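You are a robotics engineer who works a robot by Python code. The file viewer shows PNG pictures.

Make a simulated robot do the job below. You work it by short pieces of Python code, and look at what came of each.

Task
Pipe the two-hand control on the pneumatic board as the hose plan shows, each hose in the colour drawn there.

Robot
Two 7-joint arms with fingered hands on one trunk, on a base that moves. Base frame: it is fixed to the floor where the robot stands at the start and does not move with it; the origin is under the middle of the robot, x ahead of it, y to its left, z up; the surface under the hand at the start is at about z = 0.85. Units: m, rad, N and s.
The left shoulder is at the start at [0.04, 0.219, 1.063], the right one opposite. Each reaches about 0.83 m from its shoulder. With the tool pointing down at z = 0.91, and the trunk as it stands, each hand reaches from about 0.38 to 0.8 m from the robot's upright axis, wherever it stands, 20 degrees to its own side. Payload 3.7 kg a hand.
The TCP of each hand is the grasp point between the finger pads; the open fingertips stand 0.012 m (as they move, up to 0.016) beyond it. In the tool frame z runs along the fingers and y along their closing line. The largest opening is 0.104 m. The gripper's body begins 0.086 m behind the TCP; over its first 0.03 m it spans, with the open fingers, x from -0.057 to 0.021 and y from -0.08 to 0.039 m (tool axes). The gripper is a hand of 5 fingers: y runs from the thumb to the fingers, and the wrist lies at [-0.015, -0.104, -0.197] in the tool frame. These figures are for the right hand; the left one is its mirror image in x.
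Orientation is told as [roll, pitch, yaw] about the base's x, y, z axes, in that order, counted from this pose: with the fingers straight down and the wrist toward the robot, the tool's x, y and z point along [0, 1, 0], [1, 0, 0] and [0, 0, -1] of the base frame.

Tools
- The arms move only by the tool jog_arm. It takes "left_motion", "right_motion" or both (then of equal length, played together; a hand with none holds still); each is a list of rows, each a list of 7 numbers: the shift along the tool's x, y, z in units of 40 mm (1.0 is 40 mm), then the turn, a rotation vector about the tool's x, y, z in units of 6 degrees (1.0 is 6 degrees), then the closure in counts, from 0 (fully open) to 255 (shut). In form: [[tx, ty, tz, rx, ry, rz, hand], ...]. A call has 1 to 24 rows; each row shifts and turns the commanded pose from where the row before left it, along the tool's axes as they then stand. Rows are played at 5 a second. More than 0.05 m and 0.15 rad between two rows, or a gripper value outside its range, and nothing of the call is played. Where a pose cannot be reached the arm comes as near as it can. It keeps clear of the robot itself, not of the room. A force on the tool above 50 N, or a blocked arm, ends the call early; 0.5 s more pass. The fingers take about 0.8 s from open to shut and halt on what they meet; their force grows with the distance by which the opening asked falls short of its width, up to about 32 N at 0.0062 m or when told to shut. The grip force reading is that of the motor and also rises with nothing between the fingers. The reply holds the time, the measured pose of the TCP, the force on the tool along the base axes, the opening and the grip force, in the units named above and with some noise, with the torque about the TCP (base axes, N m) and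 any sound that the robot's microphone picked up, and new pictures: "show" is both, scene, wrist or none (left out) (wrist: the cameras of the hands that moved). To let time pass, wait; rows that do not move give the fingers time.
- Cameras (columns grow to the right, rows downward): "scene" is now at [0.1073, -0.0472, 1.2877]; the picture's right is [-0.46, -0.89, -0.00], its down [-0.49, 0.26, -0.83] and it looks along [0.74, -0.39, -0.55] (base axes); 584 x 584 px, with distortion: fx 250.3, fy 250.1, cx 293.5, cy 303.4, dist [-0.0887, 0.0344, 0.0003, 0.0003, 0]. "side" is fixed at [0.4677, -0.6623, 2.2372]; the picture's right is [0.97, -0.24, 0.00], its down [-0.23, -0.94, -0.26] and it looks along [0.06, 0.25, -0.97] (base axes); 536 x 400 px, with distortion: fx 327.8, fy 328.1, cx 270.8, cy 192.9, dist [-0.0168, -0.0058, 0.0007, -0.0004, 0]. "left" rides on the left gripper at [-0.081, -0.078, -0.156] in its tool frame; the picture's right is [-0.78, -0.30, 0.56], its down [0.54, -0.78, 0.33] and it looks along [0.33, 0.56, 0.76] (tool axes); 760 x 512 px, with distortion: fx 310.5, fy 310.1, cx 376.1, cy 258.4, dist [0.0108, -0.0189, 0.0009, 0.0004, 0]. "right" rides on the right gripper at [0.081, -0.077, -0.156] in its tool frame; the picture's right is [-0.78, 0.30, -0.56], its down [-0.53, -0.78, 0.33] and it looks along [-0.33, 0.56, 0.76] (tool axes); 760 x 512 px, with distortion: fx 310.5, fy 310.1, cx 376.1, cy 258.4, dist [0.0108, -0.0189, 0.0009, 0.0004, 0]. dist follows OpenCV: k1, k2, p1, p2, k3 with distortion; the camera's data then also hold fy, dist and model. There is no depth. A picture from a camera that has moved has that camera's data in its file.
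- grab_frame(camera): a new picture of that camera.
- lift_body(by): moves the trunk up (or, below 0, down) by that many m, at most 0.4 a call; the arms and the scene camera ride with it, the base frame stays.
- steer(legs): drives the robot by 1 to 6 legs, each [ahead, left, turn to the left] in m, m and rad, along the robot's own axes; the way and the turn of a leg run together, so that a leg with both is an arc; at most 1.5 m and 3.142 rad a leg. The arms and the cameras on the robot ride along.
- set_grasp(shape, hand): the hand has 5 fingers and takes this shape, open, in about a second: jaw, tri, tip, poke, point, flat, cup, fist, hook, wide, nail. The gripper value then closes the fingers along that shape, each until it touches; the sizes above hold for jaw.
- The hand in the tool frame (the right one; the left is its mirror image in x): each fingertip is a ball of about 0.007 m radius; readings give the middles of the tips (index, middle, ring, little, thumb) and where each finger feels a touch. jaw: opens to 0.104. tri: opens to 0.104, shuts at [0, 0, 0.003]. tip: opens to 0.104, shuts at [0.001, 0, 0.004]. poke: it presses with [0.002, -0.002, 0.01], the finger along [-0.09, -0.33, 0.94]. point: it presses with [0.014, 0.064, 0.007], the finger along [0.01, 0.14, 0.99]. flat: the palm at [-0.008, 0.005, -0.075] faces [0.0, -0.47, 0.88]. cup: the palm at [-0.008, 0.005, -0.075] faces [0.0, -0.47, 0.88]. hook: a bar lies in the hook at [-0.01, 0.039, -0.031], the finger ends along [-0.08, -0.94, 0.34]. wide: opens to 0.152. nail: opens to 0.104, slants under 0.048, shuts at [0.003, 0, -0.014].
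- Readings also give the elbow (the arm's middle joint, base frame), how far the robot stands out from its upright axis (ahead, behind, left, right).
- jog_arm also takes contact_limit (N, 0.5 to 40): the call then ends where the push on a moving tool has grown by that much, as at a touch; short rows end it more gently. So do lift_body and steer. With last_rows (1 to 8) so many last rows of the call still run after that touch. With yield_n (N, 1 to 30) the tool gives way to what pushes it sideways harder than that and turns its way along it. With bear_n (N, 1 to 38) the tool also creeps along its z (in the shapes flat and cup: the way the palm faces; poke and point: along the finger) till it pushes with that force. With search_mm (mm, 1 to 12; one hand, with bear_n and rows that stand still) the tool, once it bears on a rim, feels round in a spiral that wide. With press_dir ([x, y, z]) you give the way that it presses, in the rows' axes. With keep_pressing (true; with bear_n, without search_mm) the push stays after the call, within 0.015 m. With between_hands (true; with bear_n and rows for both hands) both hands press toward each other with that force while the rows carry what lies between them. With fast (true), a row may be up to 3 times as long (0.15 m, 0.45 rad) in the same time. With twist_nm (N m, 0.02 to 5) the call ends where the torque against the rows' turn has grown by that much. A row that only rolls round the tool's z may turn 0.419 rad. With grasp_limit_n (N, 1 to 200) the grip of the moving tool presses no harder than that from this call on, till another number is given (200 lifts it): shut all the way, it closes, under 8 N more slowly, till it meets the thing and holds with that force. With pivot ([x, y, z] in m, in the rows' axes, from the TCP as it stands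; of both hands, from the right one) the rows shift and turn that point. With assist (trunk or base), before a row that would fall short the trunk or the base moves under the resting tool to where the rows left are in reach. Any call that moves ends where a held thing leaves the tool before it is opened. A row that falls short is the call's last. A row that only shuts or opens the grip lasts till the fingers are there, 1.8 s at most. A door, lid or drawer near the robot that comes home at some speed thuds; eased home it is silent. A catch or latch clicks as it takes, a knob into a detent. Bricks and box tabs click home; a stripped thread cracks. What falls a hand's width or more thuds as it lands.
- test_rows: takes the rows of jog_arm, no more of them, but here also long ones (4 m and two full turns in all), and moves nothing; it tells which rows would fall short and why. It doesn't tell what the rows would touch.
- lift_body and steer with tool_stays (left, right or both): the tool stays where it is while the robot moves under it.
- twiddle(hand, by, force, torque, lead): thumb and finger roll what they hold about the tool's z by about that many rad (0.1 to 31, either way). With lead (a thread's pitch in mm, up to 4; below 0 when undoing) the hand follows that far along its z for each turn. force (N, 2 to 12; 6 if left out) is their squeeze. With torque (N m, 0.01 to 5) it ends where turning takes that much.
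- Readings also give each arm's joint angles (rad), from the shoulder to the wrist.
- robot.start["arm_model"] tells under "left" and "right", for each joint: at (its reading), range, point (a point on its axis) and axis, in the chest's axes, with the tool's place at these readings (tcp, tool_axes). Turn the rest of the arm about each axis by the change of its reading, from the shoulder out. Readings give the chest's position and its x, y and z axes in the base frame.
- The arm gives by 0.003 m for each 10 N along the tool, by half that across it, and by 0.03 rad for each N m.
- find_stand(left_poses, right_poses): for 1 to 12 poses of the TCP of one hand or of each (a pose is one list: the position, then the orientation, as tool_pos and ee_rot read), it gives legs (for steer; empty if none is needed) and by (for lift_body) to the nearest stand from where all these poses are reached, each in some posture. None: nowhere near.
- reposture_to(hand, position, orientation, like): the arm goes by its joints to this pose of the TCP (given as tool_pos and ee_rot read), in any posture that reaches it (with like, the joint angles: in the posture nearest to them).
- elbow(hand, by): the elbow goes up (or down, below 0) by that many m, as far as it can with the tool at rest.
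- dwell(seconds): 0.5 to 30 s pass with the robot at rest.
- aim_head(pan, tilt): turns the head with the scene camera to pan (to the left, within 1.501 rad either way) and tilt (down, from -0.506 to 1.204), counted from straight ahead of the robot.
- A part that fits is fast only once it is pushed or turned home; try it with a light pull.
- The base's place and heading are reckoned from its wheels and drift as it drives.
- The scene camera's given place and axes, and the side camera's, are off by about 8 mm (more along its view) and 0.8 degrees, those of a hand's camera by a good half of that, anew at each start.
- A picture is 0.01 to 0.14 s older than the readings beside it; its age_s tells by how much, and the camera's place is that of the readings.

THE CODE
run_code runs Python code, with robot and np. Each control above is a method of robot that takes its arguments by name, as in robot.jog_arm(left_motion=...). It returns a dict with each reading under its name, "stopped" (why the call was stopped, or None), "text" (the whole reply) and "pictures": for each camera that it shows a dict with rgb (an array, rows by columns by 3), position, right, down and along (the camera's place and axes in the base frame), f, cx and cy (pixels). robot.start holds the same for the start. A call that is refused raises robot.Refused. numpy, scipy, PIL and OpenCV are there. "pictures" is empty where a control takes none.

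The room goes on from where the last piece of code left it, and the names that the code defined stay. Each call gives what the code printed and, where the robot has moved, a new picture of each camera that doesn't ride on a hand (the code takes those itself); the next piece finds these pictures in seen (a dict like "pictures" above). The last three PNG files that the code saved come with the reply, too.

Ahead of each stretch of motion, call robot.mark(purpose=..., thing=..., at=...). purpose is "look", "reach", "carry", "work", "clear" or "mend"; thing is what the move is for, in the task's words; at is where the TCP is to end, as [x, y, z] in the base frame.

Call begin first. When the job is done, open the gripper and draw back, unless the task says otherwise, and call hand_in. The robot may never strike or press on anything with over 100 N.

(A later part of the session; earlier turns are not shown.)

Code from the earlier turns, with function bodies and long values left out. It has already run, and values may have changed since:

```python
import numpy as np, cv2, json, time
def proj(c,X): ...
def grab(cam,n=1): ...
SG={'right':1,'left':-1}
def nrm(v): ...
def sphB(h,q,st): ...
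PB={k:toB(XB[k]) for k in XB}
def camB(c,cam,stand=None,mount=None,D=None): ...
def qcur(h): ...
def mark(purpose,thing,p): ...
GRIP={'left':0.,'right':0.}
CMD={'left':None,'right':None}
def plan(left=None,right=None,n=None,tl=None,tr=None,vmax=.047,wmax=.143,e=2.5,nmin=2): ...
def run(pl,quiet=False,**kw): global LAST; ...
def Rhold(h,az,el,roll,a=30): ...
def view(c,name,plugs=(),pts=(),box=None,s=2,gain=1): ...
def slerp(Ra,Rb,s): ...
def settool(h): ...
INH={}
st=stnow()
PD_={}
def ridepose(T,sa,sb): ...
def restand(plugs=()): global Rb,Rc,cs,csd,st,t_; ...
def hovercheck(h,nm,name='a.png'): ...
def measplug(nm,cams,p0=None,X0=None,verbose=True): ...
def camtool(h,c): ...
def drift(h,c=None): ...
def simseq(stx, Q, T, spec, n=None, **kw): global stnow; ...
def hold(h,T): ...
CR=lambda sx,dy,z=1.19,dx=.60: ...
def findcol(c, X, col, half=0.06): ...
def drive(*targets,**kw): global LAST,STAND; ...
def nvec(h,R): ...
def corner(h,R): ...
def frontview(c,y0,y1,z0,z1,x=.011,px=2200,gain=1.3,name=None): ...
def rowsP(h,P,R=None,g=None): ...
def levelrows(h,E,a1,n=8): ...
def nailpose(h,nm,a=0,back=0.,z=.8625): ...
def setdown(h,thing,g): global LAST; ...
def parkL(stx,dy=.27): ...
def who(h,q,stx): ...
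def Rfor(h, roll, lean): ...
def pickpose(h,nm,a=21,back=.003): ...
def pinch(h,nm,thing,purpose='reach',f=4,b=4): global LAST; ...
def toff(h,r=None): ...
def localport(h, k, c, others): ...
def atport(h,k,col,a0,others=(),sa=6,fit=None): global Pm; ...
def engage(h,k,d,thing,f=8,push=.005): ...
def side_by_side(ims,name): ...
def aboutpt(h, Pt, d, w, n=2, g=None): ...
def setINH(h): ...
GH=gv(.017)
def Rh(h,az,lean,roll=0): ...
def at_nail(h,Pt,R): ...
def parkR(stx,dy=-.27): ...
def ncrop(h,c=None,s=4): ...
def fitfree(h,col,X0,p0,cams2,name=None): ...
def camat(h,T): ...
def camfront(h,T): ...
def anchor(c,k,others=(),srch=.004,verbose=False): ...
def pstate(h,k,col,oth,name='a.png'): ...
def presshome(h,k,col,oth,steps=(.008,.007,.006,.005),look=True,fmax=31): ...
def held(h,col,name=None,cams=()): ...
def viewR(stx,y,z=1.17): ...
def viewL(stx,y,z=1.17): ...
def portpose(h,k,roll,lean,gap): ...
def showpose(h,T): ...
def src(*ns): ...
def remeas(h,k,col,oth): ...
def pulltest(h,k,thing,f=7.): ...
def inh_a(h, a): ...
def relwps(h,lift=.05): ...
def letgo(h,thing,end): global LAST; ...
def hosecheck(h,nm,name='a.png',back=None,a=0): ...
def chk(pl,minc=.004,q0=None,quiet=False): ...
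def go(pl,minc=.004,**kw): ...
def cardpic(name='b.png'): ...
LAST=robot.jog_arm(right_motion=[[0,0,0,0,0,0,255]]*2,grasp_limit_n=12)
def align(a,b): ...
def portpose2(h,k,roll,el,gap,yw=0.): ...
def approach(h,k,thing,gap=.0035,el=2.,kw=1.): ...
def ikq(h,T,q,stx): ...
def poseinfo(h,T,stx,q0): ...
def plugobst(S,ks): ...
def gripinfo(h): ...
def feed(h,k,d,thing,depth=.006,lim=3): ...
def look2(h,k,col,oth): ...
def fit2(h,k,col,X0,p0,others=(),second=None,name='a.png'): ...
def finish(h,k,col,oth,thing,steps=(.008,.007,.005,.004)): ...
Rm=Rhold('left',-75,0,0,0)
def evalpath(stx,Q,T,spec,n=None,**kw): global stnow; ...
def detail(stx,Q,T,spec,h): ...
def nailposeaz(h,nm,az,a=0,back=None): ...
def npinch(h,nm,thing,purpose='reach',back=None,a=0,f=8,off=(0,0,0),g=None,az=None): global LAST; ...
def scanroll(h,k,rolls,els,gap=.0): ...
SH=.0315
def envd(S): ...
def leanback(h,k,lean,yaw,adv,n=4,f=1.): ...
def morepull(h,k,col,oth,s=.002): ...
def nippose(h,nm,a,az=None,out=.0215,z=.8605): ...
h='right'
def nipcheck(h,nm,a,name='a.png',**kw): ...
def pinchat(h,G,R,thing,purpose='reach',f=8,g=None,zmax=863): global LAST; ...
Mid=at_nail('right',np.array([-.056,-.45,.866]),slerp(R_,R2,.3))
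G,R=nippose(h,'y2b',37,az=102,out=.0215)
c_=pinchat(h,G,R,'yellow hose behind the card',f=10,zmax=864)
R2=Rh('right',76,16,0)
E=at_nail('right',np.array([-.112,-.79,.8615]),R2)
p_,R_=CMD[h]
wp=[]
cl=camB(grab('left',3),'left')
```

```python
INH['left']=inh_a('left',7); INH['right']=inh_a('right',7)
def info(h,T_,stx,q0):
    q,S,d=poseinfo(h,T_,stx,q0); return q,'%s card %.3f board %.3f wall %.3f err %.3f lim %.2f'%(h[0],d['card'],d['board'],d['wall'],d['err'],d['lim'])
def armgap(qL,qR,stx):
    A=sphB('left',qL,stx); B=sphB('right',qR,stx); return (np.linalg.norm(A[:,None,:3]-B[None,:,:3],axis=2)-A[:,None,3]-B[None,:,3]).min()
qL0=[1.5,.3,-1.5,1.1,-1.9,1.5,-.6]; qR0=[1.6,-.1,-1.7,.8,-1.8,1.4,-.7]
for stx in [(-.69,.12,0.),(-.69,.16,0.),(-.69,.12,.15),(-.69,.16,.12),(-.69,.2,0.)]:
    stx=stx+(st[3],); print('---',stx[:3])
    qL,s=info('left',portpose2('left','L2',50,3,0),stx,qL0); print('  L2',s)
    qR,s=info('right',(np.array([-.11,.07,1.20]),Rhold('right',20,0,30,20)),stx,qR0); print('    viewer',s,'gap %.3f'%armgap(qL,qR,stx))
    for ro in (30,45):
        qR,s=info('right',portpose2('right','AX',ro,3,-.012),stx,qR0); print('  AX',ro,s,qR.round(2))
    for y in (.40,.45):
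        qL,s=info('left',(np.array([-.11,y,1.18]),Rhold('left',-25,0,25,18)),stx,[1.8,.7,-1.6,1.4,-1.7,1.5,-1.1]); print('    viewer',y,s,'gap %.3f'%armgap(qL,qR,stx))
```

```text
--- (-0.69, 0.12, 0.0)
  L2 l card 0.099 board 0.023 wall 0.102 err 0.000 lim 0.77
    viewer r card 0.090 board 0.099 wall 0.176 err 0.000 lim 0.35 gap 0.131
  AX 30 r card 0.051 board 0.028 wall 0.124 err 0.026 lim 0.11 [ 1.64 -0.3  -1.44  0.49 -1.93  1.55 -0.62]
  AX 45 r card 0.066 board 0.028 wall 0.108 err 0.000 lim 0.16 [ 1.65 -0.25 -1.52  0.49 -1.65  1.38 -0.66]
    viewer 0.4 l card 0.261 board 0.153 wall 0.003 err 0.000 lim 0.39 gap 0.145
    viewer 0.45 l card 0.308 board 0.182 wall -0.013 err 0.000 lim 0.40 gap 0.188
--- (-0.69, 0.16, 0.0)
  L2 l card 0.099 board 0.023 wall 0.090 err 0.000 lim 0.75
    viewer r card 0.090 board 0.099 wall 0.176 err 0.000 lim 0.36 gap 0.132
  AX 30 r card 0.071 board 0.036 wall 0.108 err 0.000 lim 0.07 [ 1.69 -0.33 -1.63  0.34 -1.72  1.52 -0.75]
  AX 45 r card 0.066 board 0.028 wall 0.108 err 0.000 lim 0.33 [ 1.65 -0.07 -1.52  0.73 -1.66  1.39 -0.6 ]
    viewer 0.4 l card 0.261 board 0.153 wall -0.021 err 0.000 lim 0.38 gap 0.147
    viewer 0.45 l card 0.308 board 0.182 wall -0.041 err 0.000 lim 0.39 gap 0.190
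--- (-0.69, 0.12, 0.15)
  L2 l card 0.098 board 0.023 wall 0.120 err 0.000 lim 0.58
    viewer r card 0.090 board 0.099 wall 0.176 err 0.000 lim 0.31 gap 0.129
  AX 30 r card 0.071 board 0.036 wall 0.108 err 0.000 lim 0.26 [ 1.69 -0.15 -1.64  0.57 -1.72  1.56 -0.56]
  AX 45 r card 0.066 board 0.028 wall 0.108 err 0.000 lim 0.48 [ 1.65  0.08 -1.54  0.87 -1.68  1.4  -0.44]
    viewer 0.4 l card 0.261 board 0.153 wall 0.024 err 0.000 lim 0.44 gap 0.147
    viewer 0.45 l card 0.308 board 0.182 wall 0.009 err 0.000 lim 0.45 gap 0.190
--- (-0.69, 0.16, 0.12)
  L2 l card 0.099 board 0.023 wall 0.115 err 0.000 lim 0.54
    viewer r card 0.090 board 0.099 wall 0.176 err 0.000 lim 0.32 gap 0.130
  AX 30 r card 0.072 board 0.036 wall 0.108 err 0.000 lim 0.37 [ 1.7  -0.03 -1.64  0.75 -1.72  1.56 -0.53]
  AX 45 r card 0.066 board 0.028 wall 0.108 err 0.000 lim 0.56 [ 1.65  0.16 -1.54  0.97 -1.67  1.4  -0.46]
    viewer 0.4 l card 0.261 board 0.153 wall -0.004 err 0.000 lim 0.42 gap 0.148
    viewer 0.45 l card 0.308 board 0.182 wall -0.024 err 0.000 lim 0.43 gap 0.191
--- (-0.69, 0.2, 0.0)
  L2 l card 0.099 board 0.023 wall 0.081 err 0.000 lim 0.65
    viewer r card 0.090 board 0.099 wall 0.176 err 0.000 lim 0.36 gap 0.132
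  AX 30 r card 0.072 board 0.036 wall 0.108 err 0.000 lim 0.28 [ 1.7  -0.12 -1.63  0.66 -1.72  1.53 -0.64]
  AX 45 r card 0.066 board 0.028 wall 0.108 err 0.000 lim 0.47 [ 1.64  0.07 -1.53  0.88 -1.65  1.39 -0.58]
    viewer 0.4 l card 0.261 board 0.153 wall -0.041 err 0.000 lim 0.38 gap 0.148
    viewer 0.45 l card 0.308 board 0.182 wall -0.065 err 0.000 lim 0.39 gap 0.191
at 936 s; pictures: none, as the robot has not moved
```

```python
for stx in [(-.70,.10,.2),(-.70,.08,.26),(-.70,.11,.28),(-.70,.07,.34)]:
    stx=stx+(st[3],); print('---',stx[:3])
    qL,s=info('left',portpose2('left','L2',50,3,0),stx,qL0); print('  L2',s,qL.round(2))
    qR,s=info('right',(np.array([-.11,.07,1.20]),Rhold('right',20,0,30,20)),stx,qR0); print('    viewer',s,'gap %.3f'%armgap(qL,qR,stx))
    for ro in (22,30):
        qR,s=info('right',portpose2('right','AX',ro,3,-.015),stx,qR0); print('  AX',ro,s,qR.round(2))
    for y in (.42,):
        qL,s=info('left',(np.array([-.11,y,1.18]),Rhold('left',-25,0,25,18)),stx,[1.8,.7,-1.6,1.4,-1.7,1.5,-1.1]); print('    viewer',y,s,'gap %.3f'%armgap(qL,qR,stx))
cl=camB(grab('left',4),'left'); csd=camB(grab('side',3),'side'); cs=camB(grab('scene',3),'scene')
measplug('y2a',[cl,cs],X0=findcol(cl,np.array([-.112,-.33,.857]),'y')[0],p0=np.array([0,1.,0])); measplug('r3a',[cl,cs],X0=findcol(cl,np.array([-.052,-.305,.857]),'r')[0],p0=np.array([0,1.,0]))
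measplug('r3b',[cs,csd],X0=findcol(cs,np.array([-.047,-.735,.857]),'r')[0],p0=np.array([0,-1.,0]))
Q={x:qcur(x) for x in ('left','right')}; T={x:CMD[x] for x in Q}
GR,RR=nailpose('right','y2a',back=SH,a=8)
Q1,T1=simseq(st,Q,T,dict(right=[(T['right'][0]+[0,0,.03],T['right'][1],GH),(np.array([-.11,-.55,.93]),slerp(T['right'][1],RR,.6),GH),(GR+[0,-.03,.04],RR,GH),(GR+[0,0,.022],RR,GH),(GR,RR,GH)]))
HR=(np.array([-.115,-.315,1.13]),Rhold('right',65,0,20,12))
Q2,T2=simseq(st,Q1,T1,dict(right=[(GR+[0,-.005,.05],RR,255),(np.array([-.115,-.36,1.02]),slerp(RR,HR[1],.4),255),HR+(255,)]))
PB['tmp']=np.array([-.12,-.56,.857]); PD_['tmp']=nrm([0,-1,0]); GL,RL=nailpose('left','tmp',back=SH,a=7)
wp=[(np.array([-.275,-.20,1.12]),slerp(T['left'][1],Rm,.7),GH),(np.array([-.29,-.35,1.03]),Rm,GH),(np.array([-.23,-.48,.94]),RL,GH),(GL+[-.02,-.005,.035],RL,GH),(GL+[0,0,.022],RL,GH),(GL,RL,GH)]
Q3,T3=simseq(st,Q2,T2,dict(left=wp))
```

```text
--- (-0.7, 0.1, 0.2)
  L2 l card 0.098 board 0.023 wall 0.120 err 0.000 lim 0.48 [ 1.37  0.08 -1.38  0.77 -1.77  1.23 -0.94]
    viewer r card 0.090 board 0.099 wall 0.176 err 0.000 lim 0.31 gap 0.127
  AX 22 r card 0.069 board 0.036 wall 0.115 err 0.010 lim 0.07 [ 1.69 -0.33 -1.85  0.2  -1.62  1.59 -0.72]
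  AX 30 r card 0.074 board 0.034 wall 0.105 err 0.000 lim 0.18 [ 1.68 -0.22 -1.64  0.35 -1.72  1.55 -0.65]
    viewer 0.42 l card 0.280 board 0.163 wall 0.050 err 0.000 lim 0.47 gap 0.115
--- (-0.7, 0.08, 0.26)
  L2 l card 0.098 board 0.023 wall 0.120 err 0.000 lim 0.39 [ 1.38 -0.01 -1.37  0.63 -1.74  1.22 -1.06]
    viewer r card 0.090 board 0.099 wall 0.176 err 0.000 lim 0.29 gap 0.126
  AX 22 r card 0.069 board 0.036 wall 0.114 err 0.010 lim 0.10 [ 1.69 -0.3  -1.82  0.21 -1.66  1.6  -0.69]
  AX 30 r card 0.074 board 0.034 wall 0.105 err 0.000 lim 0.23 [ 1.68 -0.17 -1.64  0.4  -1.73  1.56 -0.6 ]
    viewer 0.42 l card 0.280 board 0.163 wall 0.081 err 0.000 lim 0.49 gap 0.115
--- (-0.7, 0.11, 0.28)
  L2 l card 0.098 board 0.023 wall 0.120 err 0.000 lim 0.28 [ 1.39 -0.12 -1.37  0.53 -1.75  1.21 -1.06]
    viewer r card 0.090 board 0.099 wall 0.176 err 0.000 lim 0.28 gap 0.126
  AX 22 r card 0.078 board 0.034 wall 0.105 err 0.000 lim 0.30 [ 1.7  -0.1  -1.71  0.51 -1.76  1.65 -0.57]
  AX 30 r card 0.074 board 0.034 wall 0.105 err 0.000 lim 0.43 [ 1.7   0.05 -1.65  0.72 -1.73  1.58 -0.47]
    viewer 0.42 l card 0.280 board 0.163 wall 0.063 err 0.000 lim 0.48 gap 0.117
--- (-0.7, 0.07, 0.34)
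  L2 l card 0.099 board 0.023 wall 0.120 err 0.000 lim 0.17 [ 1.42 -0.23 -1.34  0.28 -1.7   1.21 -1.27]
    viewer r card 0.090 board 0.099 wall 0.176 err 0.000 lim 0.26 gap 0.124
  AX 22 r card 0.078 board 0.034 wall 0.106 err 0.000 lim 0.10 [ 1.67 -0.27 -1.72  0.13 -1.76  1.63 -0.71]
  AX 30 r card 0.074 board 0.034 wall 0.105 err 0.000 lim 0.39 [ 1.69 -0.01 -1.65  0.6  -1.73  1.58 -0.48]
    viewer 0.42 l card 0.280 board 0.163 wall 0.113 err 0.000 lim 0.50 gap 0.116
y2a [-114.7 -328.5  857. ] az 94.6 moved 0.6
r3a [ -40.1 -298.2  857. ] az 92.3 moved 0.2
r3b [ -44.7 -736.3  857. ] az -99.0 moved 2.3
rows 16
right card 0.013 gus 0.071 board 0.101 table -0.014 wall 0.183 other 0.239 chest 0.109 -err -0.000 lim 0.454
    {'r': ([1.26, 0.16, -1.75, 1.19, -2.41, 0.87, -1.76], 92)}
rows 9
right card 0.004 gus 0.079 board 0.080 table -0.004 wall 0.174 other 0.097 chest 0.091 -err -0.000 lim 0.349
    {'r': ([1.72, -0.05, -1.43, 0.9, -1.8, 1.55, -1.65], 87)}
rows 19
left card 0.033 gus 0.099 board 0.123 table -0.014 wall 0.194 other 0.059 chest 0.072 -err -0.000 lim 0.212
    {'l': ([1.3, -0.19, -1.89, 0.87, -2.29, 0.91, -1.64], 98)}
at 936 s; pictures: none, as the robot has not moved
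```

```python
h='right'; p_,R_=CMD[h]; mark('reach','second yellow hose',GR+[0,0,.022])
run(rowsP(h,[p_+[0,0,-.001]],g=[GH]),quiet=True,grasp_limit_n=8); GRIP[h]=GH
go(plan(right=[(p_+[0,-.003,.03],R_,GH),(np.array([-.11,-.55,.92]),slerp(R_,RR,.6),GH),(GR+[0,-.035,.035],RR,GH),(GR+[0,-.002,.02],RR,GH)])); hosecheck(h,'y2a',a=8)
```

```text
rows 16
right card 0.013 gus 0.086 board 0.104 table -0.001 wall 0.183 other 0.241 chest 0.113 -err -0.000 lim 0.480
  ! right joints allow a turn about the tool's z of: [1.222, -0.524]
r p [-112.3 -361.8  867.6] F [ 0.  -0.1 -0.9] T [-0.04  0.02 -0.01] w 0.0167 gf 0 q [ 1.3   0.19 -1.74  1.24 -2.38  0.92 -1.76] sw 92 dev [ 0.7 -0.9 -0.1] 0.3deg
y2a [-115.5 -330.2  856.9] az 94.6 moved 1.9
  to go [ -1.7   1.4 -20.9] turn 0.3
at 941 s; pictures: scene, side, a.png
```

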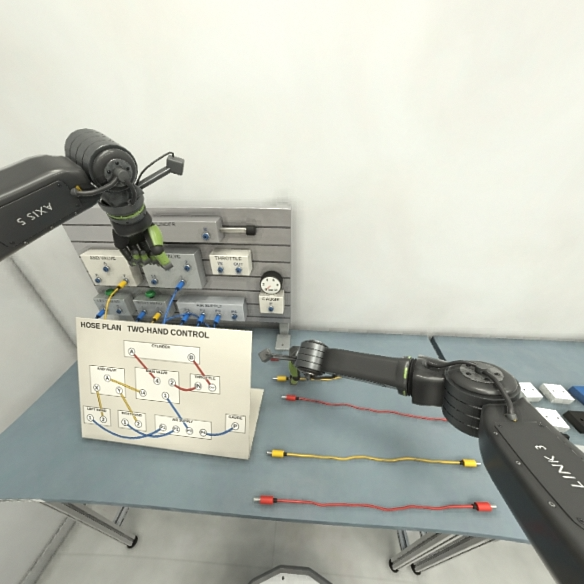

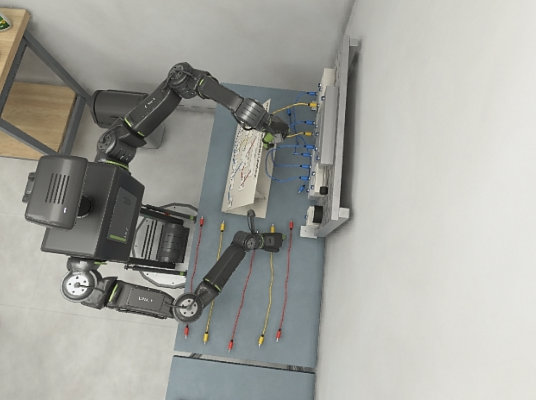

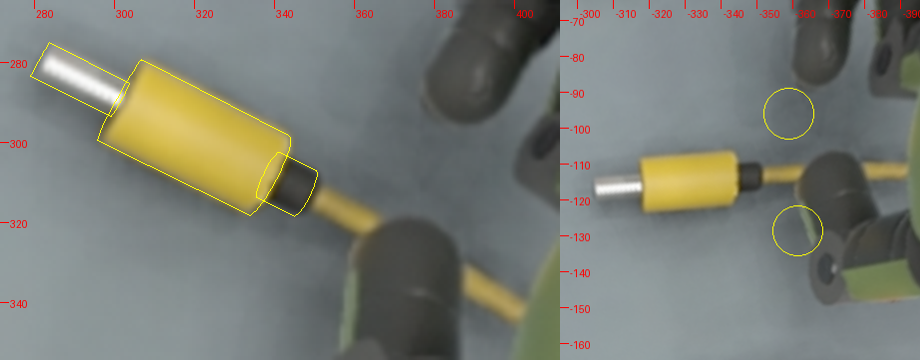

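```python
c_=npinch(h,'y2a','second yellow hose',a=8,back=.032); gripinfo(h); ncrop(h,c_).save('b.png')
p_,R_=CMD[h]; mark('carry','second yellow hose, lift the first end',HR[0])
go(plan(right=[(p_+[0,-.003,.012],R_,255),(p_+[.004,-.015,.06],R_,255)],n=5),quiet=True); held(h,'y','a.png'); gripinfo(h)
```

```text
down: [856.6 858.2] [0.5 0.9 0.5] stopped  shut: [855.6 857.9] [-0.2 -0.1  1.8] gf 7.8
   sep 11.5 gf 7.8 touch [[0.004, 0.0056, -0.0087], None, None, None, [-0.001, -0.0054, -0.0079]]
rows 5
right card 0.016 gus 0.073 board 0.097 table -0.015 wall 0.180 other 0.232 chest 0.111 -err -0.000 lim 0.452
  plug in tool [29.9 -0.7 -1.7] a 12.7 yaw -2.6 boot end - pads [7.9 1.7 4.6] [100]
   sep 12.1 gf 3.8 touch None
at 948 s; pictures: scene, side, b.png, a.png
```

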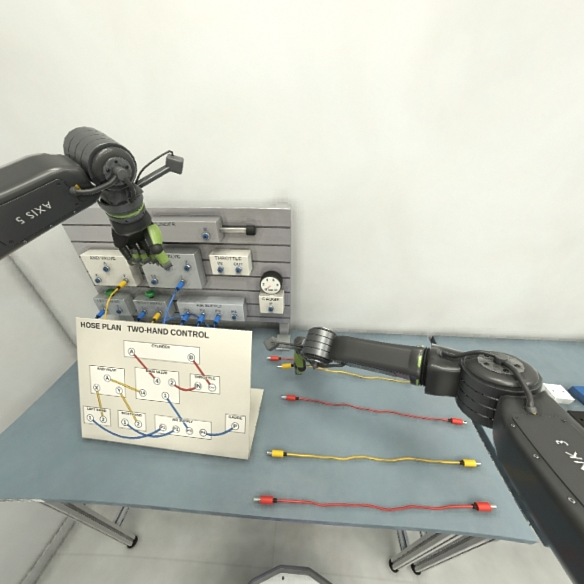

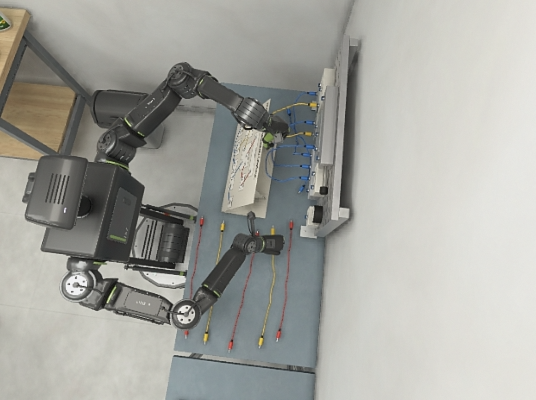

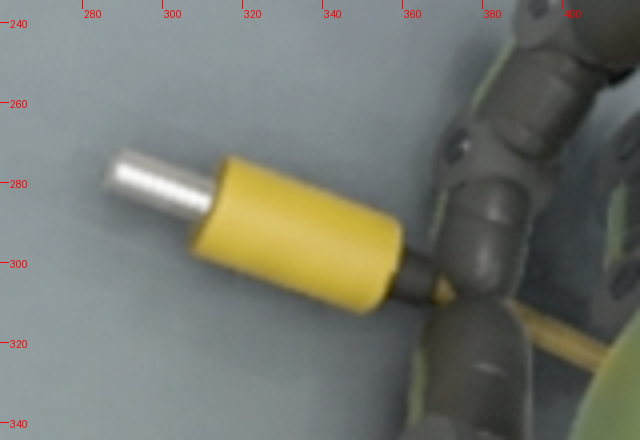

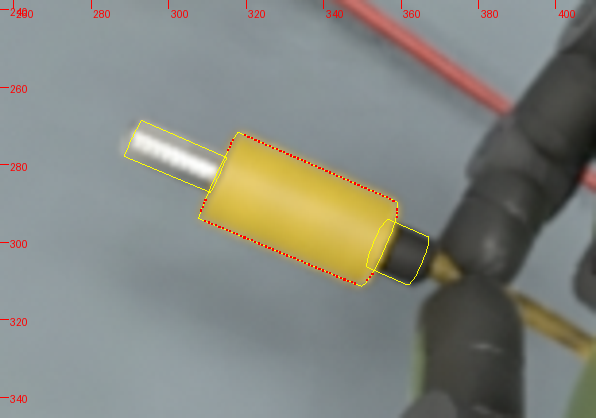

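```python
p_,R_=CMD[h]; go(plan(right=[(np.array([-.108,-.375,1.02]),slerp(R_,HR[1],.4),255),(np.array([-.11,-.345,1.10]),slerp(R_,HR[1],.85),255),HR+(255,)]),quiet=True); held(h,'y','a.png'); gripinfo(h)
cs=camB(grab('scene',3),'scene'); csd=camB(grab('side',3),'side'); view(cs,'b.png',box=(200,200,500,480),s=3)
r=findcol(csd,np.array([-.12,-.56,.857]),'y'); X,p=measplug('y2b',[csd,cs],X0=r[0],p0=nrm([0,-1,0]))
```

```text
rows 8
right card 0.017 gus 0.130 board 0.079 table 0.052 wall 0.170 other 0.099 chest 0.092 -err -0.000 lim 0.355
  plug in tool [30.4 -1.6 -3. ] a 16.9 yaw -0.6 boot end - pads [8.  1.1 1.3] [99]
   sep 13.6 gf 4.1 touch None
y2b [-123.6 -557.6  857. ] az -82.1 moved 1.4
at 951 s; pictures: scene, side, a.png, b.png
```

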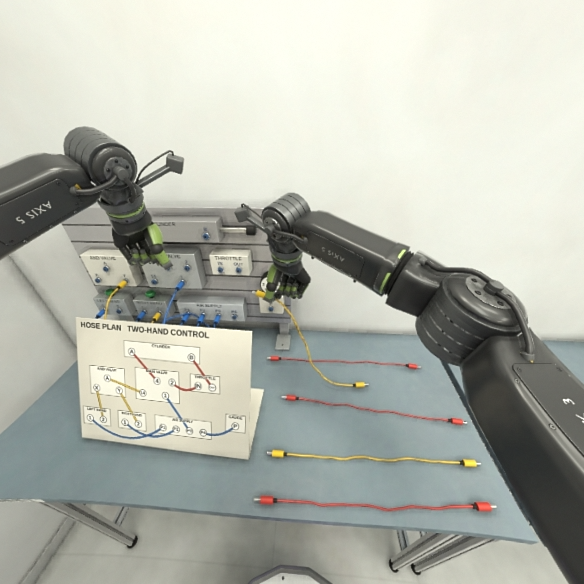

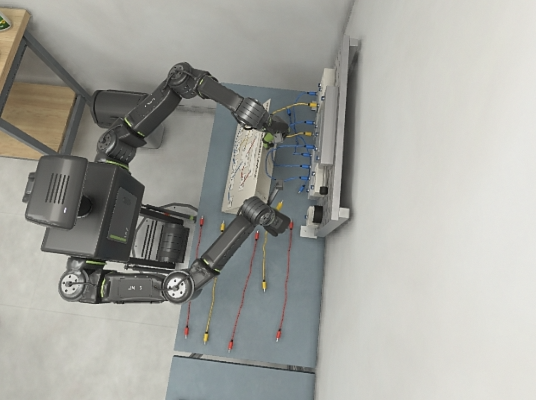

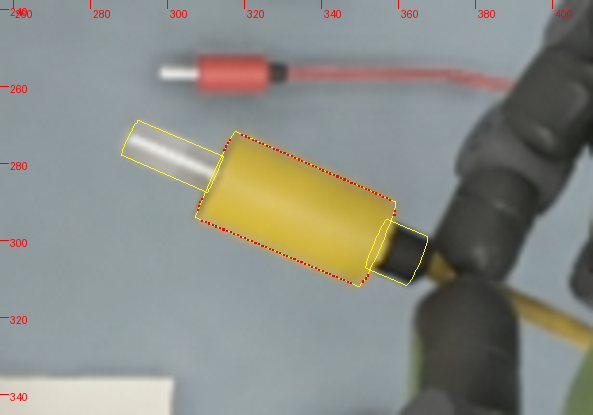

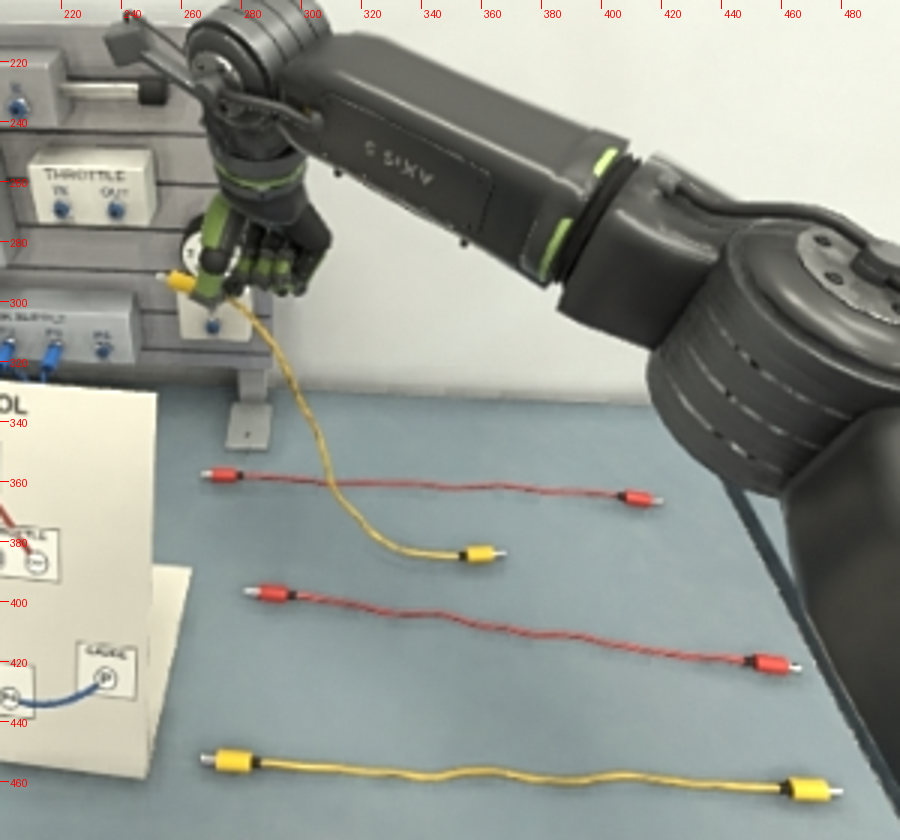

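```python
h='left'; GL,RL=nailpose('left','y2b',back=SH,a=7); mark('reach','second yellow hose, second end',GL+[0,0,.022]); HR2=(HR[0]+[.005,-.008,-.02],HR[1])
wp=[(np.array([-.275,-.20,1.12]),slerp(CMD['left'][1],Rm,.7),GH),(np.array([-.29,-.35,1.03]),Rm,GH),(np.array([-.235,-.48,.94]),RL,GH),(GL+[-.022,-.012,.035],RL,GH),(GL+[0,0,.022],RL,GH)]
go(plan(left=wp,right=[(HR[0]+[0,0,-.001],HR[1],255),HR2+(255,)],tr=[.72,1]),quiet=True)
hosecheck(h,'y2b',a=7); gripinfo('right')
```

```text
rows 19
left card 0.033 gus 0.100 board 0.123 table 0.008 wall 0.202 other 0.059 chest 0.074 -err -0.000 lim 0.202
right card 0.061 gus 0.164 board 0.075 table 0.244 wall 0.169 other 0.059 chest 0.092 -err -0.000 lim 0.359
y2b [-123.4 -558.7  856.9] az -80.8 moved 1.1
  to go [ -2.2   1.8 -25.7] turn 1.4
   sep 13.6 gf 3.5 touch None
at 956 s; pictures: scene, side, a.png
```

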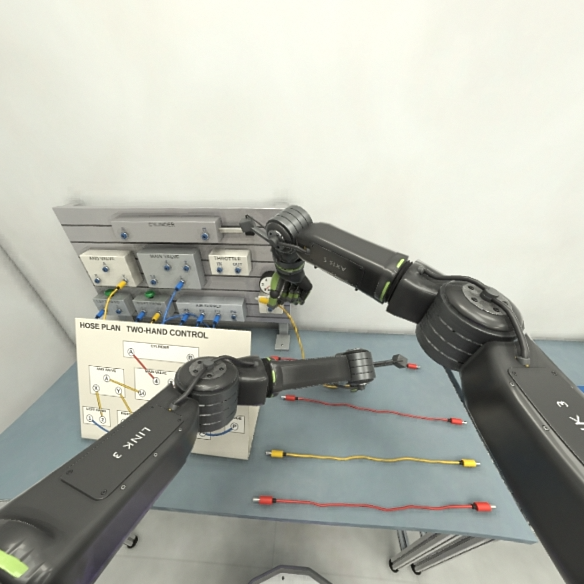

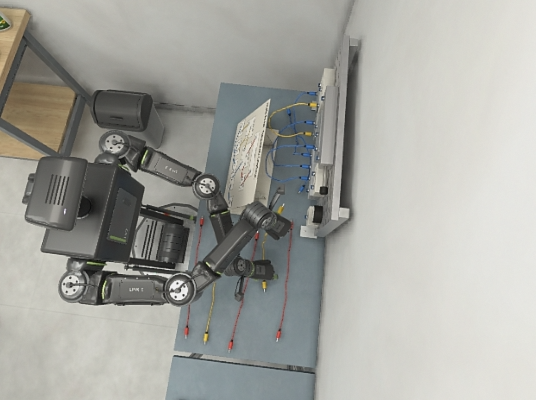

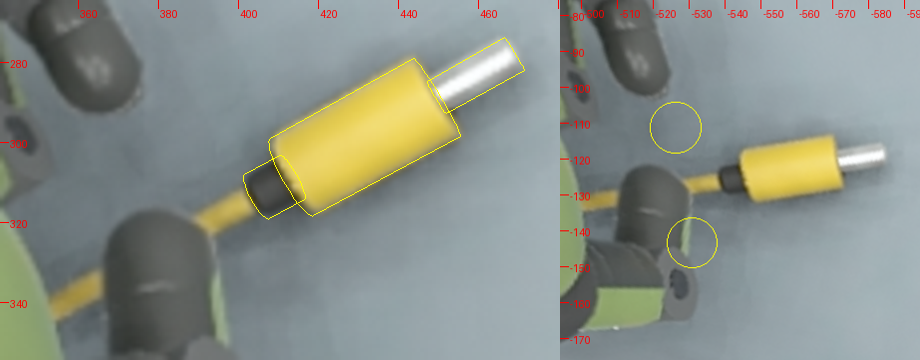

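```python
c_=npinch(h,'y2b','second yellow hose, second end',a=7,back=.0325); gripinfo(h); ncrop(h,c_).save('b.png')
p_,R_=CMD[h]; CL=(np.array([-.16,-.30,1.27]),Rhold('left',-20,0,25,22)); CR_=(np.array([-.13,-.53,1.27]),Rhold('right',20,0,25,22)); mark('carry','second yellow hose to L2 and AX',CL[0])
go(plan(left=[(p_+[-.002,.001,.012],R_,255),(p_+[-.025,.012,.05],R_,255)],n=4),quiet=True); held(h,'y','a.png'); gripinfo(h); gripinfo('right')
```

```text
down: [858.2 859.2] [0.6 0.  0.1] stopped  shut: [856.9 857.7] [0.3 0.1 1.6] gf 7.9
   sep 13.0 gf 7.9 touch [[-0.0065, 0.0042, -0.0069], None, None, None, [0.0016, -0.0057, -0.0074]]
rows 4
left card 0.070 gus 0.112 board 0.188 table -0.013 wall 0.205 other 0.102 chest 0.068 -err -0.000 lim 0.222
  plug in tool [-33.7  -7.5   0.8] a 20.1 yaw -8.4 boot end - pads [-10.7  -2.8   3.8] [104]
   sep 13.1 gf 4.3 touch None
   sep 13.6 gf 3.8 touch None
at 963 s; pictures: scene, side, b.png, a.png
```

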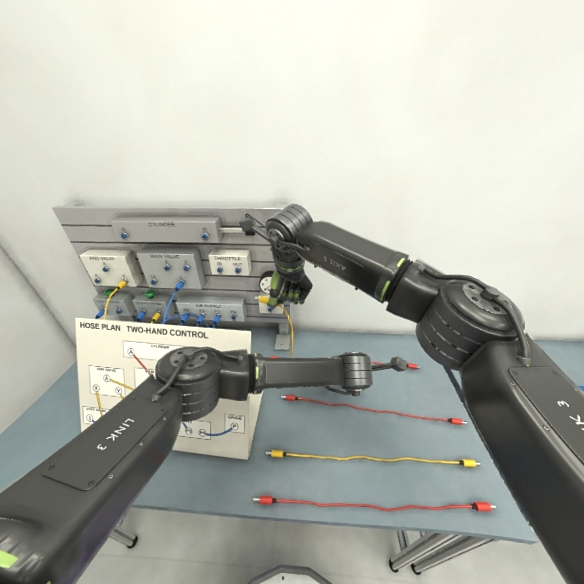

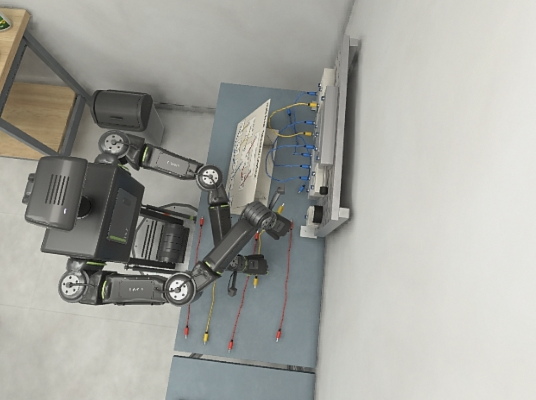

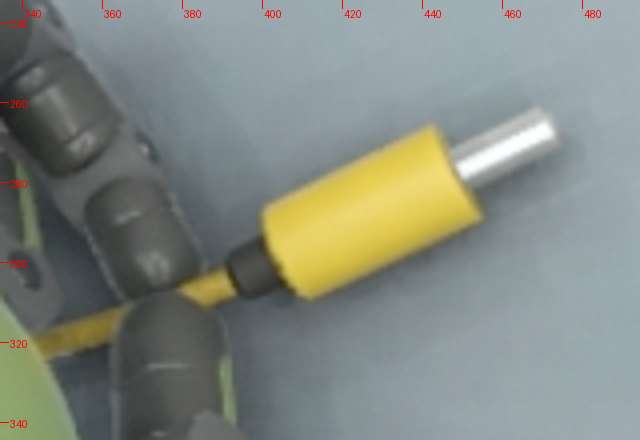

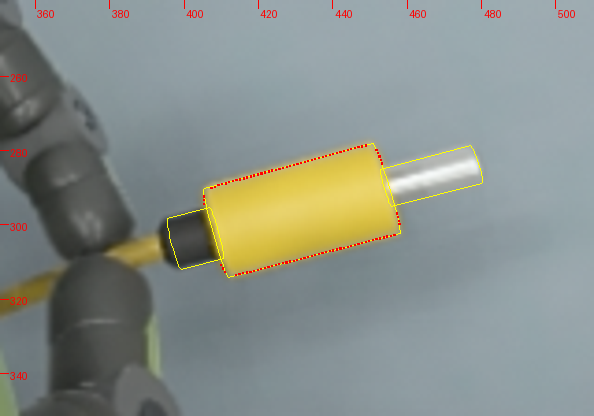

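```python
RL=CMD['left'][1]; pR=CMD['right'][0]
pl=plan(left=[(np.array([-.235,-.46,.98]),RL,255),(np.array([-.285,-.36,1.06]),Rm,255),(np.array([-.265,-.31,1.16]),slerp(Rm,CL[1],.4),255),CL+(255,)],
   right=[(pR+[.005,0,.04],HR[1],255),(HR[0]+[.01,-.06,.07],slerp(HR[1],CR_[1],.2),255),(np.array([-.11,-.48,1.24]),slerp(HR[1],CR_[1],.6),255),CR_+(255,)])
print('hand gap',np.linalg.norm(pl['left']['P']-pl['right']['P'],axis=1).round(2)); go(pl,quiet=True)
held('left','y','a.png'); gripinfo('left'); held('right','y','b.png'); gripinfo('right')
```

```text
hand gap [0.29 0.29 0.29 0.28 0.27 0.25 0.24 0.24 0.24 0.23 0.24 0.24 0.24 0.24 0.24 0.24 0.23 0.23 0.23 0.23]
rows 19
left card 0.053 gus 0.126 board 0.152 table 0.037 wall 0.235 other 0.071 chest 0.088 -err -0.000 lim 0.020
right card 0.066 gus 0.168 board 0.074 table 0.249 wall 0.164 other 0.071 chest 0.088 -err -0.000 lim 0.142
  plug in tool [-35.6  -6.   -5.1] a 12.4 yaw -4.7 boot end - pads [-11.6  -2.    0.1] [109]
   sep 11.5 gf 3.4 touch None
  plug in tool [30.7 -0.6 -4.2] a 10.4 yaw -1.1 boot end - pads [7.7 2.2 2.5] [104]
   sep 13.6 gf 3.7 touch None
at 968 s; pictures: scene, side, a.png, b.png
```

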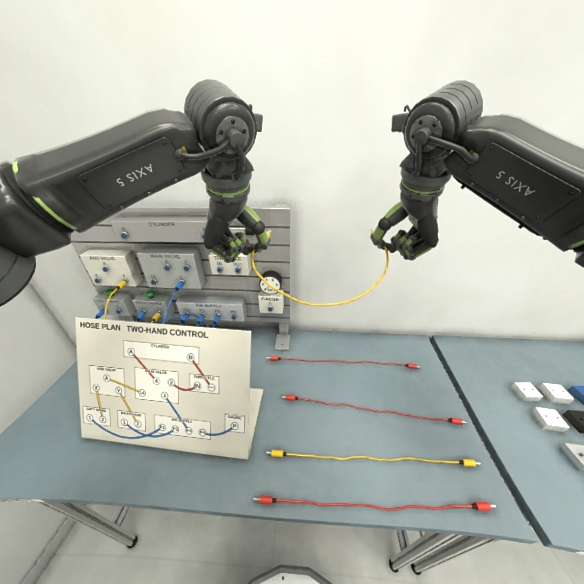

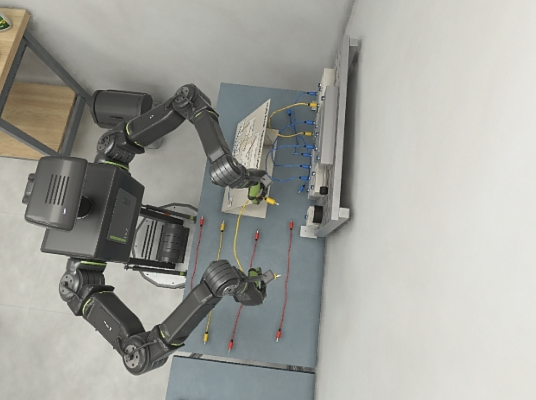

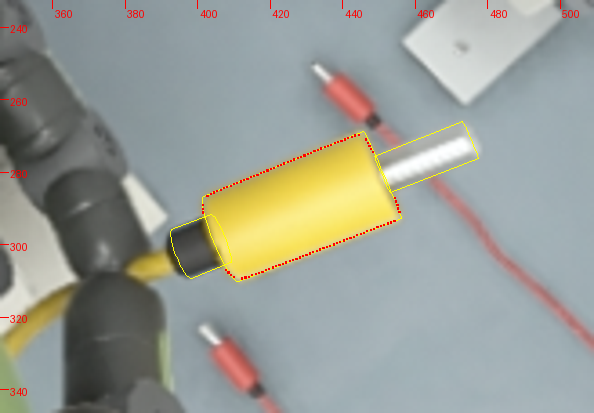

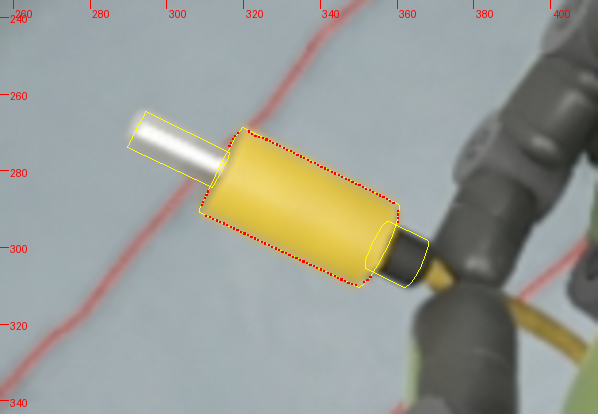

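```python
Q={x:qcur(x) for x in ('left','right')}; T={x:CMD[x] for x in Q}
for stx in [(-.70,.11,.24,st[3]),(-.70,.10,.24,st[3])]:
    print({x:{k_:round(float(v),3) for k_,v in envd(sphB(x,Q[x],stx)).items()} for x in Q}); T1={x:ridepose(T[x],st,stx) for x in T}; print(T1['left'][0],T1['right'][0])
Tp=portpose2('left','L2',50,4,.02); showpose('left',Tp); TV=(np.array([-.11,.075,1.19]),Rhold('right',20,0,30,20)); cv_=camat('right',TV); print(proj(cv_,PB['L2']),cv_['position'])
Q2,T2=simseq(stx,Q,T1,dict(left=[(np.array([-.12,.25,1.17]),slerp(T1['left'][1],Tp[1],.7),255),(Tp[0]+[-.01,.005,.05],Tp[1],255),Tp+(255,)],right=[TV+(255,)]))
print(np.linalg.norm(Tp[0]-TV[0]))
```

```text
{'left': {'card': 0.238, 'gus': 0.378, 'board': 0.232, 'table': 0.405, 'wall': 0.049}, 'right': {'card': 0.165, 'gus': 0.297, 'board': 0.098, 'table': 0.358, 'wall': 0.195}}
[-0.199  0.331  1.27 ] [-0.116  0.114  1.27 ]
{'left': {'card': 0.23, 'gus': 0.372, 'board': 0.229, 'table': 0.405, 'wall': 0.059}, 'right': {'card': 0.165, 'gus': 0.296, 'board': 0.098, 'table': 0.358, 'wall': 0.195}}
[-0.199  0.321  1.27 ] [-0.116  0.104  1.27 ]
   camera [-0.039  0.283  1.132] at engagement x -0.014 plug dir [ 0.998 -0.     0.07 ]
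[[220.665 312.041]] [-0.081  0.064  1.38 ]
rows 11
left card 0.095 gus 0.135 board 0.038 table 0.095 wall 0.063 other 0.121 chest 0.106 -err -0.000 lim 0.220
right card 0.080 gus 0.212 board 0.094 table 0.322 wall 0.176 other 0.121 chest 0.146 -err -0.000 lim 0.185
    {'l': ([1.43, 0.06, -1.54, 0.78, -1.59, 1.23, -0.9], 86), 'r': ([1.85, 0.61, -1.46, 1.48, -1.67, 1.76, -0.64], 87)}
0.25960866543938593
at 968 s; pictures: none, as the robot has not moved
```

```python
mark('carry','second yellow hose to L2 and AX',Tp[0]); drive((-.703,.105,.24)); restand(); settool('left'); settool('right')
held('left','y','a.png'); gripinfo('left'); held('right','y','b.png'); gripinfo('right')
```

```text
stand [-0.703  0.117  0.237  1.236] None []
  stand fit n 22 shift [7.  3.1 7. ] rms 0.25
  st [-0.697  0.116  0.244  1.236]
  plug in tool [-34.4  -4.5  -1.6] a 7.7 yaw -7.2 boot end - pads [-10.3   0.5   5.4] [108]
   sep 11.5 gf 3.9 touch None
  plug in tool [29.1  1.6 -0.1] a 4.3 yaw -3.5 boot end - pads [5.8 5.1 9.3] [102]
   sep 14.0 gf 3.3 touch None
at 985 s; pictures: scene, side, a.png, b.png
```

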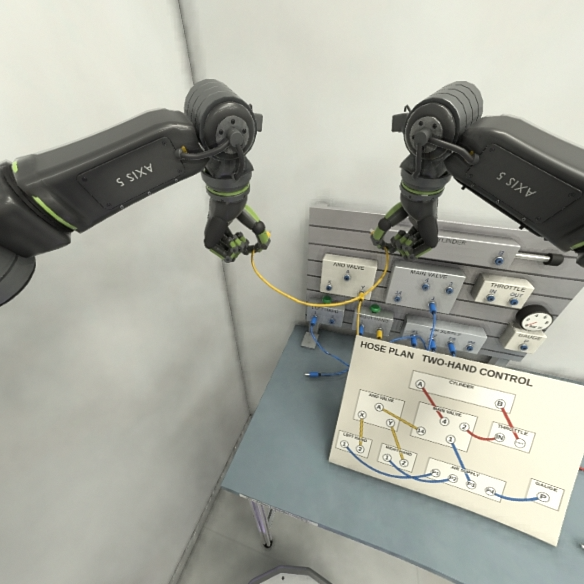

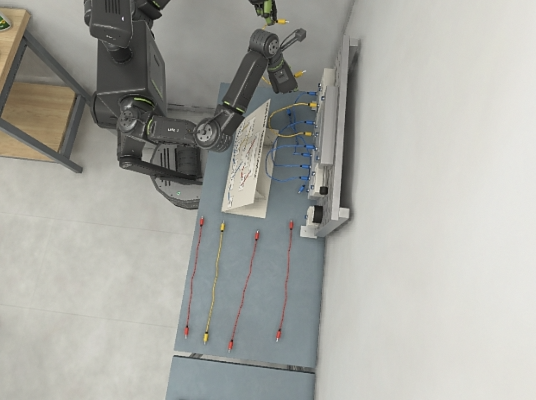

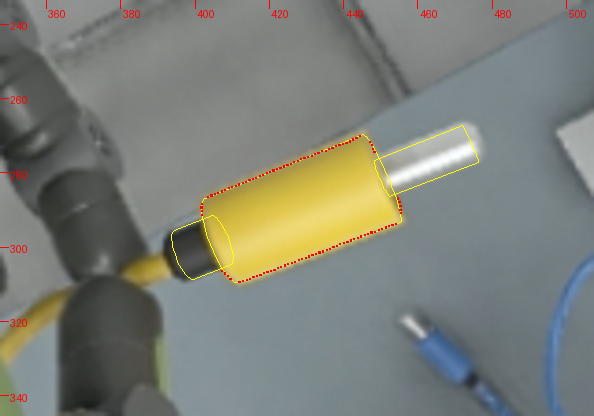

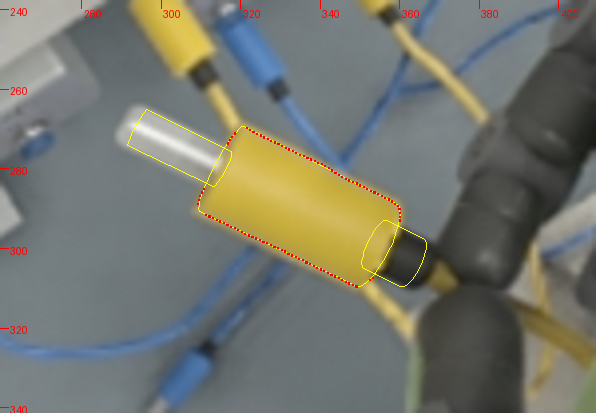

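```python
def mkinh(h,c,a,yaw): a=np.radians(a); y=np.radians(yaw); return (np.array(c)/1000,np.array([SG[h]*np.cos(a)*np.cos(y),np.sin(y),np.sin(a)*np.cos(y)]))
INH['left']=mkinh('left',[-35.5,-6,-5],12,-6); INH['right']=mkinh('right',[30.7,-.8,-4],12,-1.5)
def poly(pts,n=8): pts=np.array(pts); return np.vstack([np.linspace(a,b,n) for a,b in zip(pts[:-1],pts[1:])])
HB1=poly([(-.033,.263,.980),(-.05,.262,.977),(-.065,.257,.968),(-.075,.245,.95),(-.078,.22,.92)]); HAY=poly([(-.033,.14,1.096),(-.07,.141,1.092),(-.11,.138,1.078),(-.15,.125,1.05),(-.18,.10,1.02)])
def hd(S,H): return (np.linalg.norm(S[:,None,:3]-H[None],axis=2)-S[:,None,3]).min()-.002
for ro in (10,18,26,34,50,65):
  for el in (3,8):
    Tq=portpose2('left','L2',ro,el,-.013); q,S,d=poseinfo('left',Tq,st,qL0); print(ro,el,'cam',camfront('left',Tq).round(3),'b1 %.3f AYhose %.3f card %.3f board %.3f lim %.2f err %.3f'%(hd(S,HB1),hd(S,HAY),d['card'],d['board'],d['lim'],d['err']))
cr=camB(grab('right',3),'right'); view(cr,'a.png',pts=list(HB1[::4])+list(HAY[::4]),box=(60,100,460,420),s=2.5,gain=1.3)
```

```text
10 3 cam [-0.001  0.169  1.144] b1 0.002 AYhose 0.044 card 0.021 board 0.030 lim 0.18 err 0.062
10 8 cam [-0.015  0.169  1.142] b1 0.003 AYhose 0.032 card 0.004 board 0.033 lim 0.17 err 0.050
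18 3 cam [-0.001  0.192  1.148] b1 0.004 AYhose 0.030 card 0.032 board 0.016 lim 0.04 err 0.025
18 8 cam [-0.016  0.192  1.146] b1 -0.002 AYhose 0.020 card 0.018 board 0.017 lim 0.02 err 0.013
26 3 cam [-0.001  0.216  1.149] b1 -0.004 AYhose 0.045 card 0.053 board 0.006 lim 0.04 err 0.017
26 8 cam [-0.016  0.215  1.147] b1 -0.002 AYhose 0.034 card 0.037 board 0.010 lim 0.06 err 0.005
34 3 cam [-0.001  0.239  1.146] b1 -0.004 AYhose 0.056 card 0.070 board 0.001 lim 0.06 err 0.011
34 8 cam [-0.016  0.238  1.145] b1 -0.003 AYhose 0.049 card 0.057 board 0.004 lim 0.11 err 0.000
50 3 cam [-0.     0.284  1.132] b1 -0.008 AYhose 0.082 card 0.109 board 0.019 lim 0.16 err 0.006
50 8 cam [-0.014  0.282  1.131] b1 -0.007 AYhose 0.082 card 0.098 board 0.014 lim 0.27 err 0.000
65 3 cam [0.001 0.32  1.108] b1 -0.006 AYhose 0.097 card 0.142 board 0.022 lim 0.17 err 0.007
65 8 cam [-0.01   0.319  1.108] b1 -0.008 AYhose 0.102 card 0.139 board 0.016 lim 0.31 err 0.000
at 985 s; pictures: a.png
```

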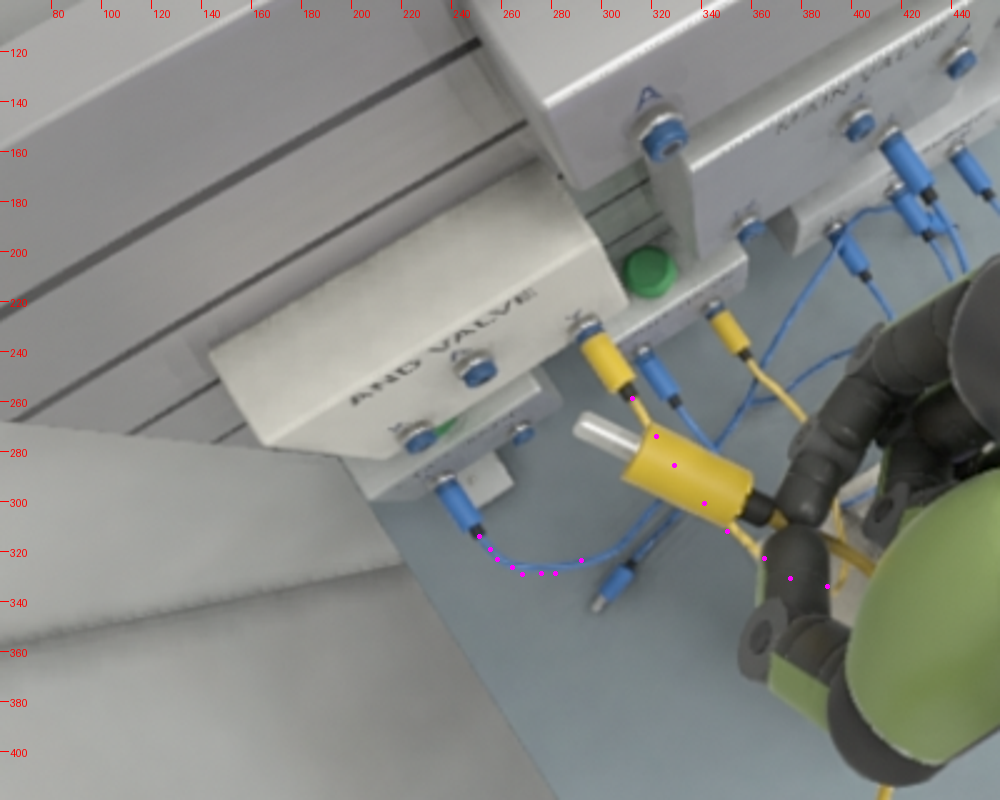

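```python
for ro in (34,40,46):
  for el,gap in ((4,.0),(6,-.004),(8,-.004),(12,-.024),(15,-.024)):
    Tq=portpose2('left','L2',ro,el,gap); q,S,d=poseinfo('left',Tq,st,qL0); print(ro,el,gap,'cam',camfront('left',Tq).round(3),'b1 %.3f card %.3f board %.3f j4 %.2f lim %.2f err %.3f'%(hd(S,HB1),d['card'],d['board'],q[3],d['lim'],d['err']))
for ro in (24,32):
  for el,gap in ((3,-.004),(6,-.024)):
    Tq=portpose2('right','AX',ro,el,gap); q,S,d=poseinfo('right',Tq,st,qR0); print('R',ro,el,gap,'cam',camfront('right',Tq).round(3),'AY %.3f board %.3f j4 %.2f lim %.2f err %.3f'%(hd(S,HAY),d['board'],q[3],d['lim'],d['err']))
```

```text
34 4 0.0 cam [-0.017  0.239  1.146] b1 -0.002 card 0.064 board 0.005 j4 0.32 lim 0.11 err 0.000
34 6 -0.004 cam [-0.019  0.239  1.146] b1 -0.002 card 0.059 board 0.007 j4 0.39 lim 0.14 err 0.000
34 8 -0.004 cam [-0.025  0.238  1.145] b1 -0.003 card 0.053 board 0.013 j4 0.51 lim 0.20 err 0.000
34 12 -0.024 cam [-0.016  0.237  1.142] b1 -0.005 card 0.050 board 0.005 j4 0.32 lim 0.11 err 0.000
34 15 -0.024 cam [-0.024  0.236  1.14 ] b1 -0.004 card 0.040 board 0.005 j4 0.50 lim 0.19 err 0.000
40 4 0.0 cam [-0.017  0.256  1.142] b1 -0.003 card 0.078 board 0.005 j4 0.42 lim 0.19 err 0.000
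40 6 -0.004 cam [-0.018  0.256  1.142] b1 -0.004 card 0.074 board 0.007 j4 0.46 lim 0.22 err 0.000
40 8 -0.004 cam [-0.024  0.255  1.141] b1 -0.006 card 0.068 board 0.013 j4 0.57 lim 0.26 err 0.000
40 12 -0.024 cam [-0.015  0.254  1.139] b1 -0.005 card 0.065 board 0.004 j4 0.41 lim 0.19 err 0.000
40 15 -0.024 cam [-0.024  0.252  1.137] b1 -0.008 card 0.056 board 0.004 j4 0.56 lim 0.25 err 0.000
46 4 0.0 cam [-0.016  0.273  1.137] b1 -0.005 card 0.093 board 0.014 j4 0.46 lim 0.25 err 0.000
46 6 -0.004 cam [-0.018  0.272  1.136] b1 -0.008 card 0.089 board 0.015 j4 0.50 lim 0.27 err 0.000
46 8 -0.004 cam [-0.023  0.272  1.136] b1 -0.009 card 0.084 board 0.019 j4 0.60 lim 0.31 err 0.000
46 12 -0.024 cam [-0.014  0.27   1.134] b1 -0.010 card 0.081 board 0.004 j4 0.45 lim 0.24 err 0.000
46 15 -0.024 cam [-0.022  0.269  1.132] b1 -0.011 card 0.073 board 0.005 j4 0.58 lim 0.30 err 0.000
R 24 3 -0.004 cam [-0.01   0.235  1.271] AY 0.039 board 0.034 j4 0.50 lim 0.28 err 0.000
R 24 6 -0.024 cam [0.001 0.235 1.27 ] AY 0.038 board 0.024 j4 0.33 lim 0.21 err 0.000
R 32 3 -0.004 cam [-0.01  0.21  1.27] AY 0.035 board 0.034 j4 0.72 lim 0.41 err 0.000
R 32 6 -0.024 cam [0.001 0.21  1.269] AY 0.032 board 0.024 j4 0.62 lim 0.39 err 0.000
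at 985 s; pictures: none, as the robot has not moved
```

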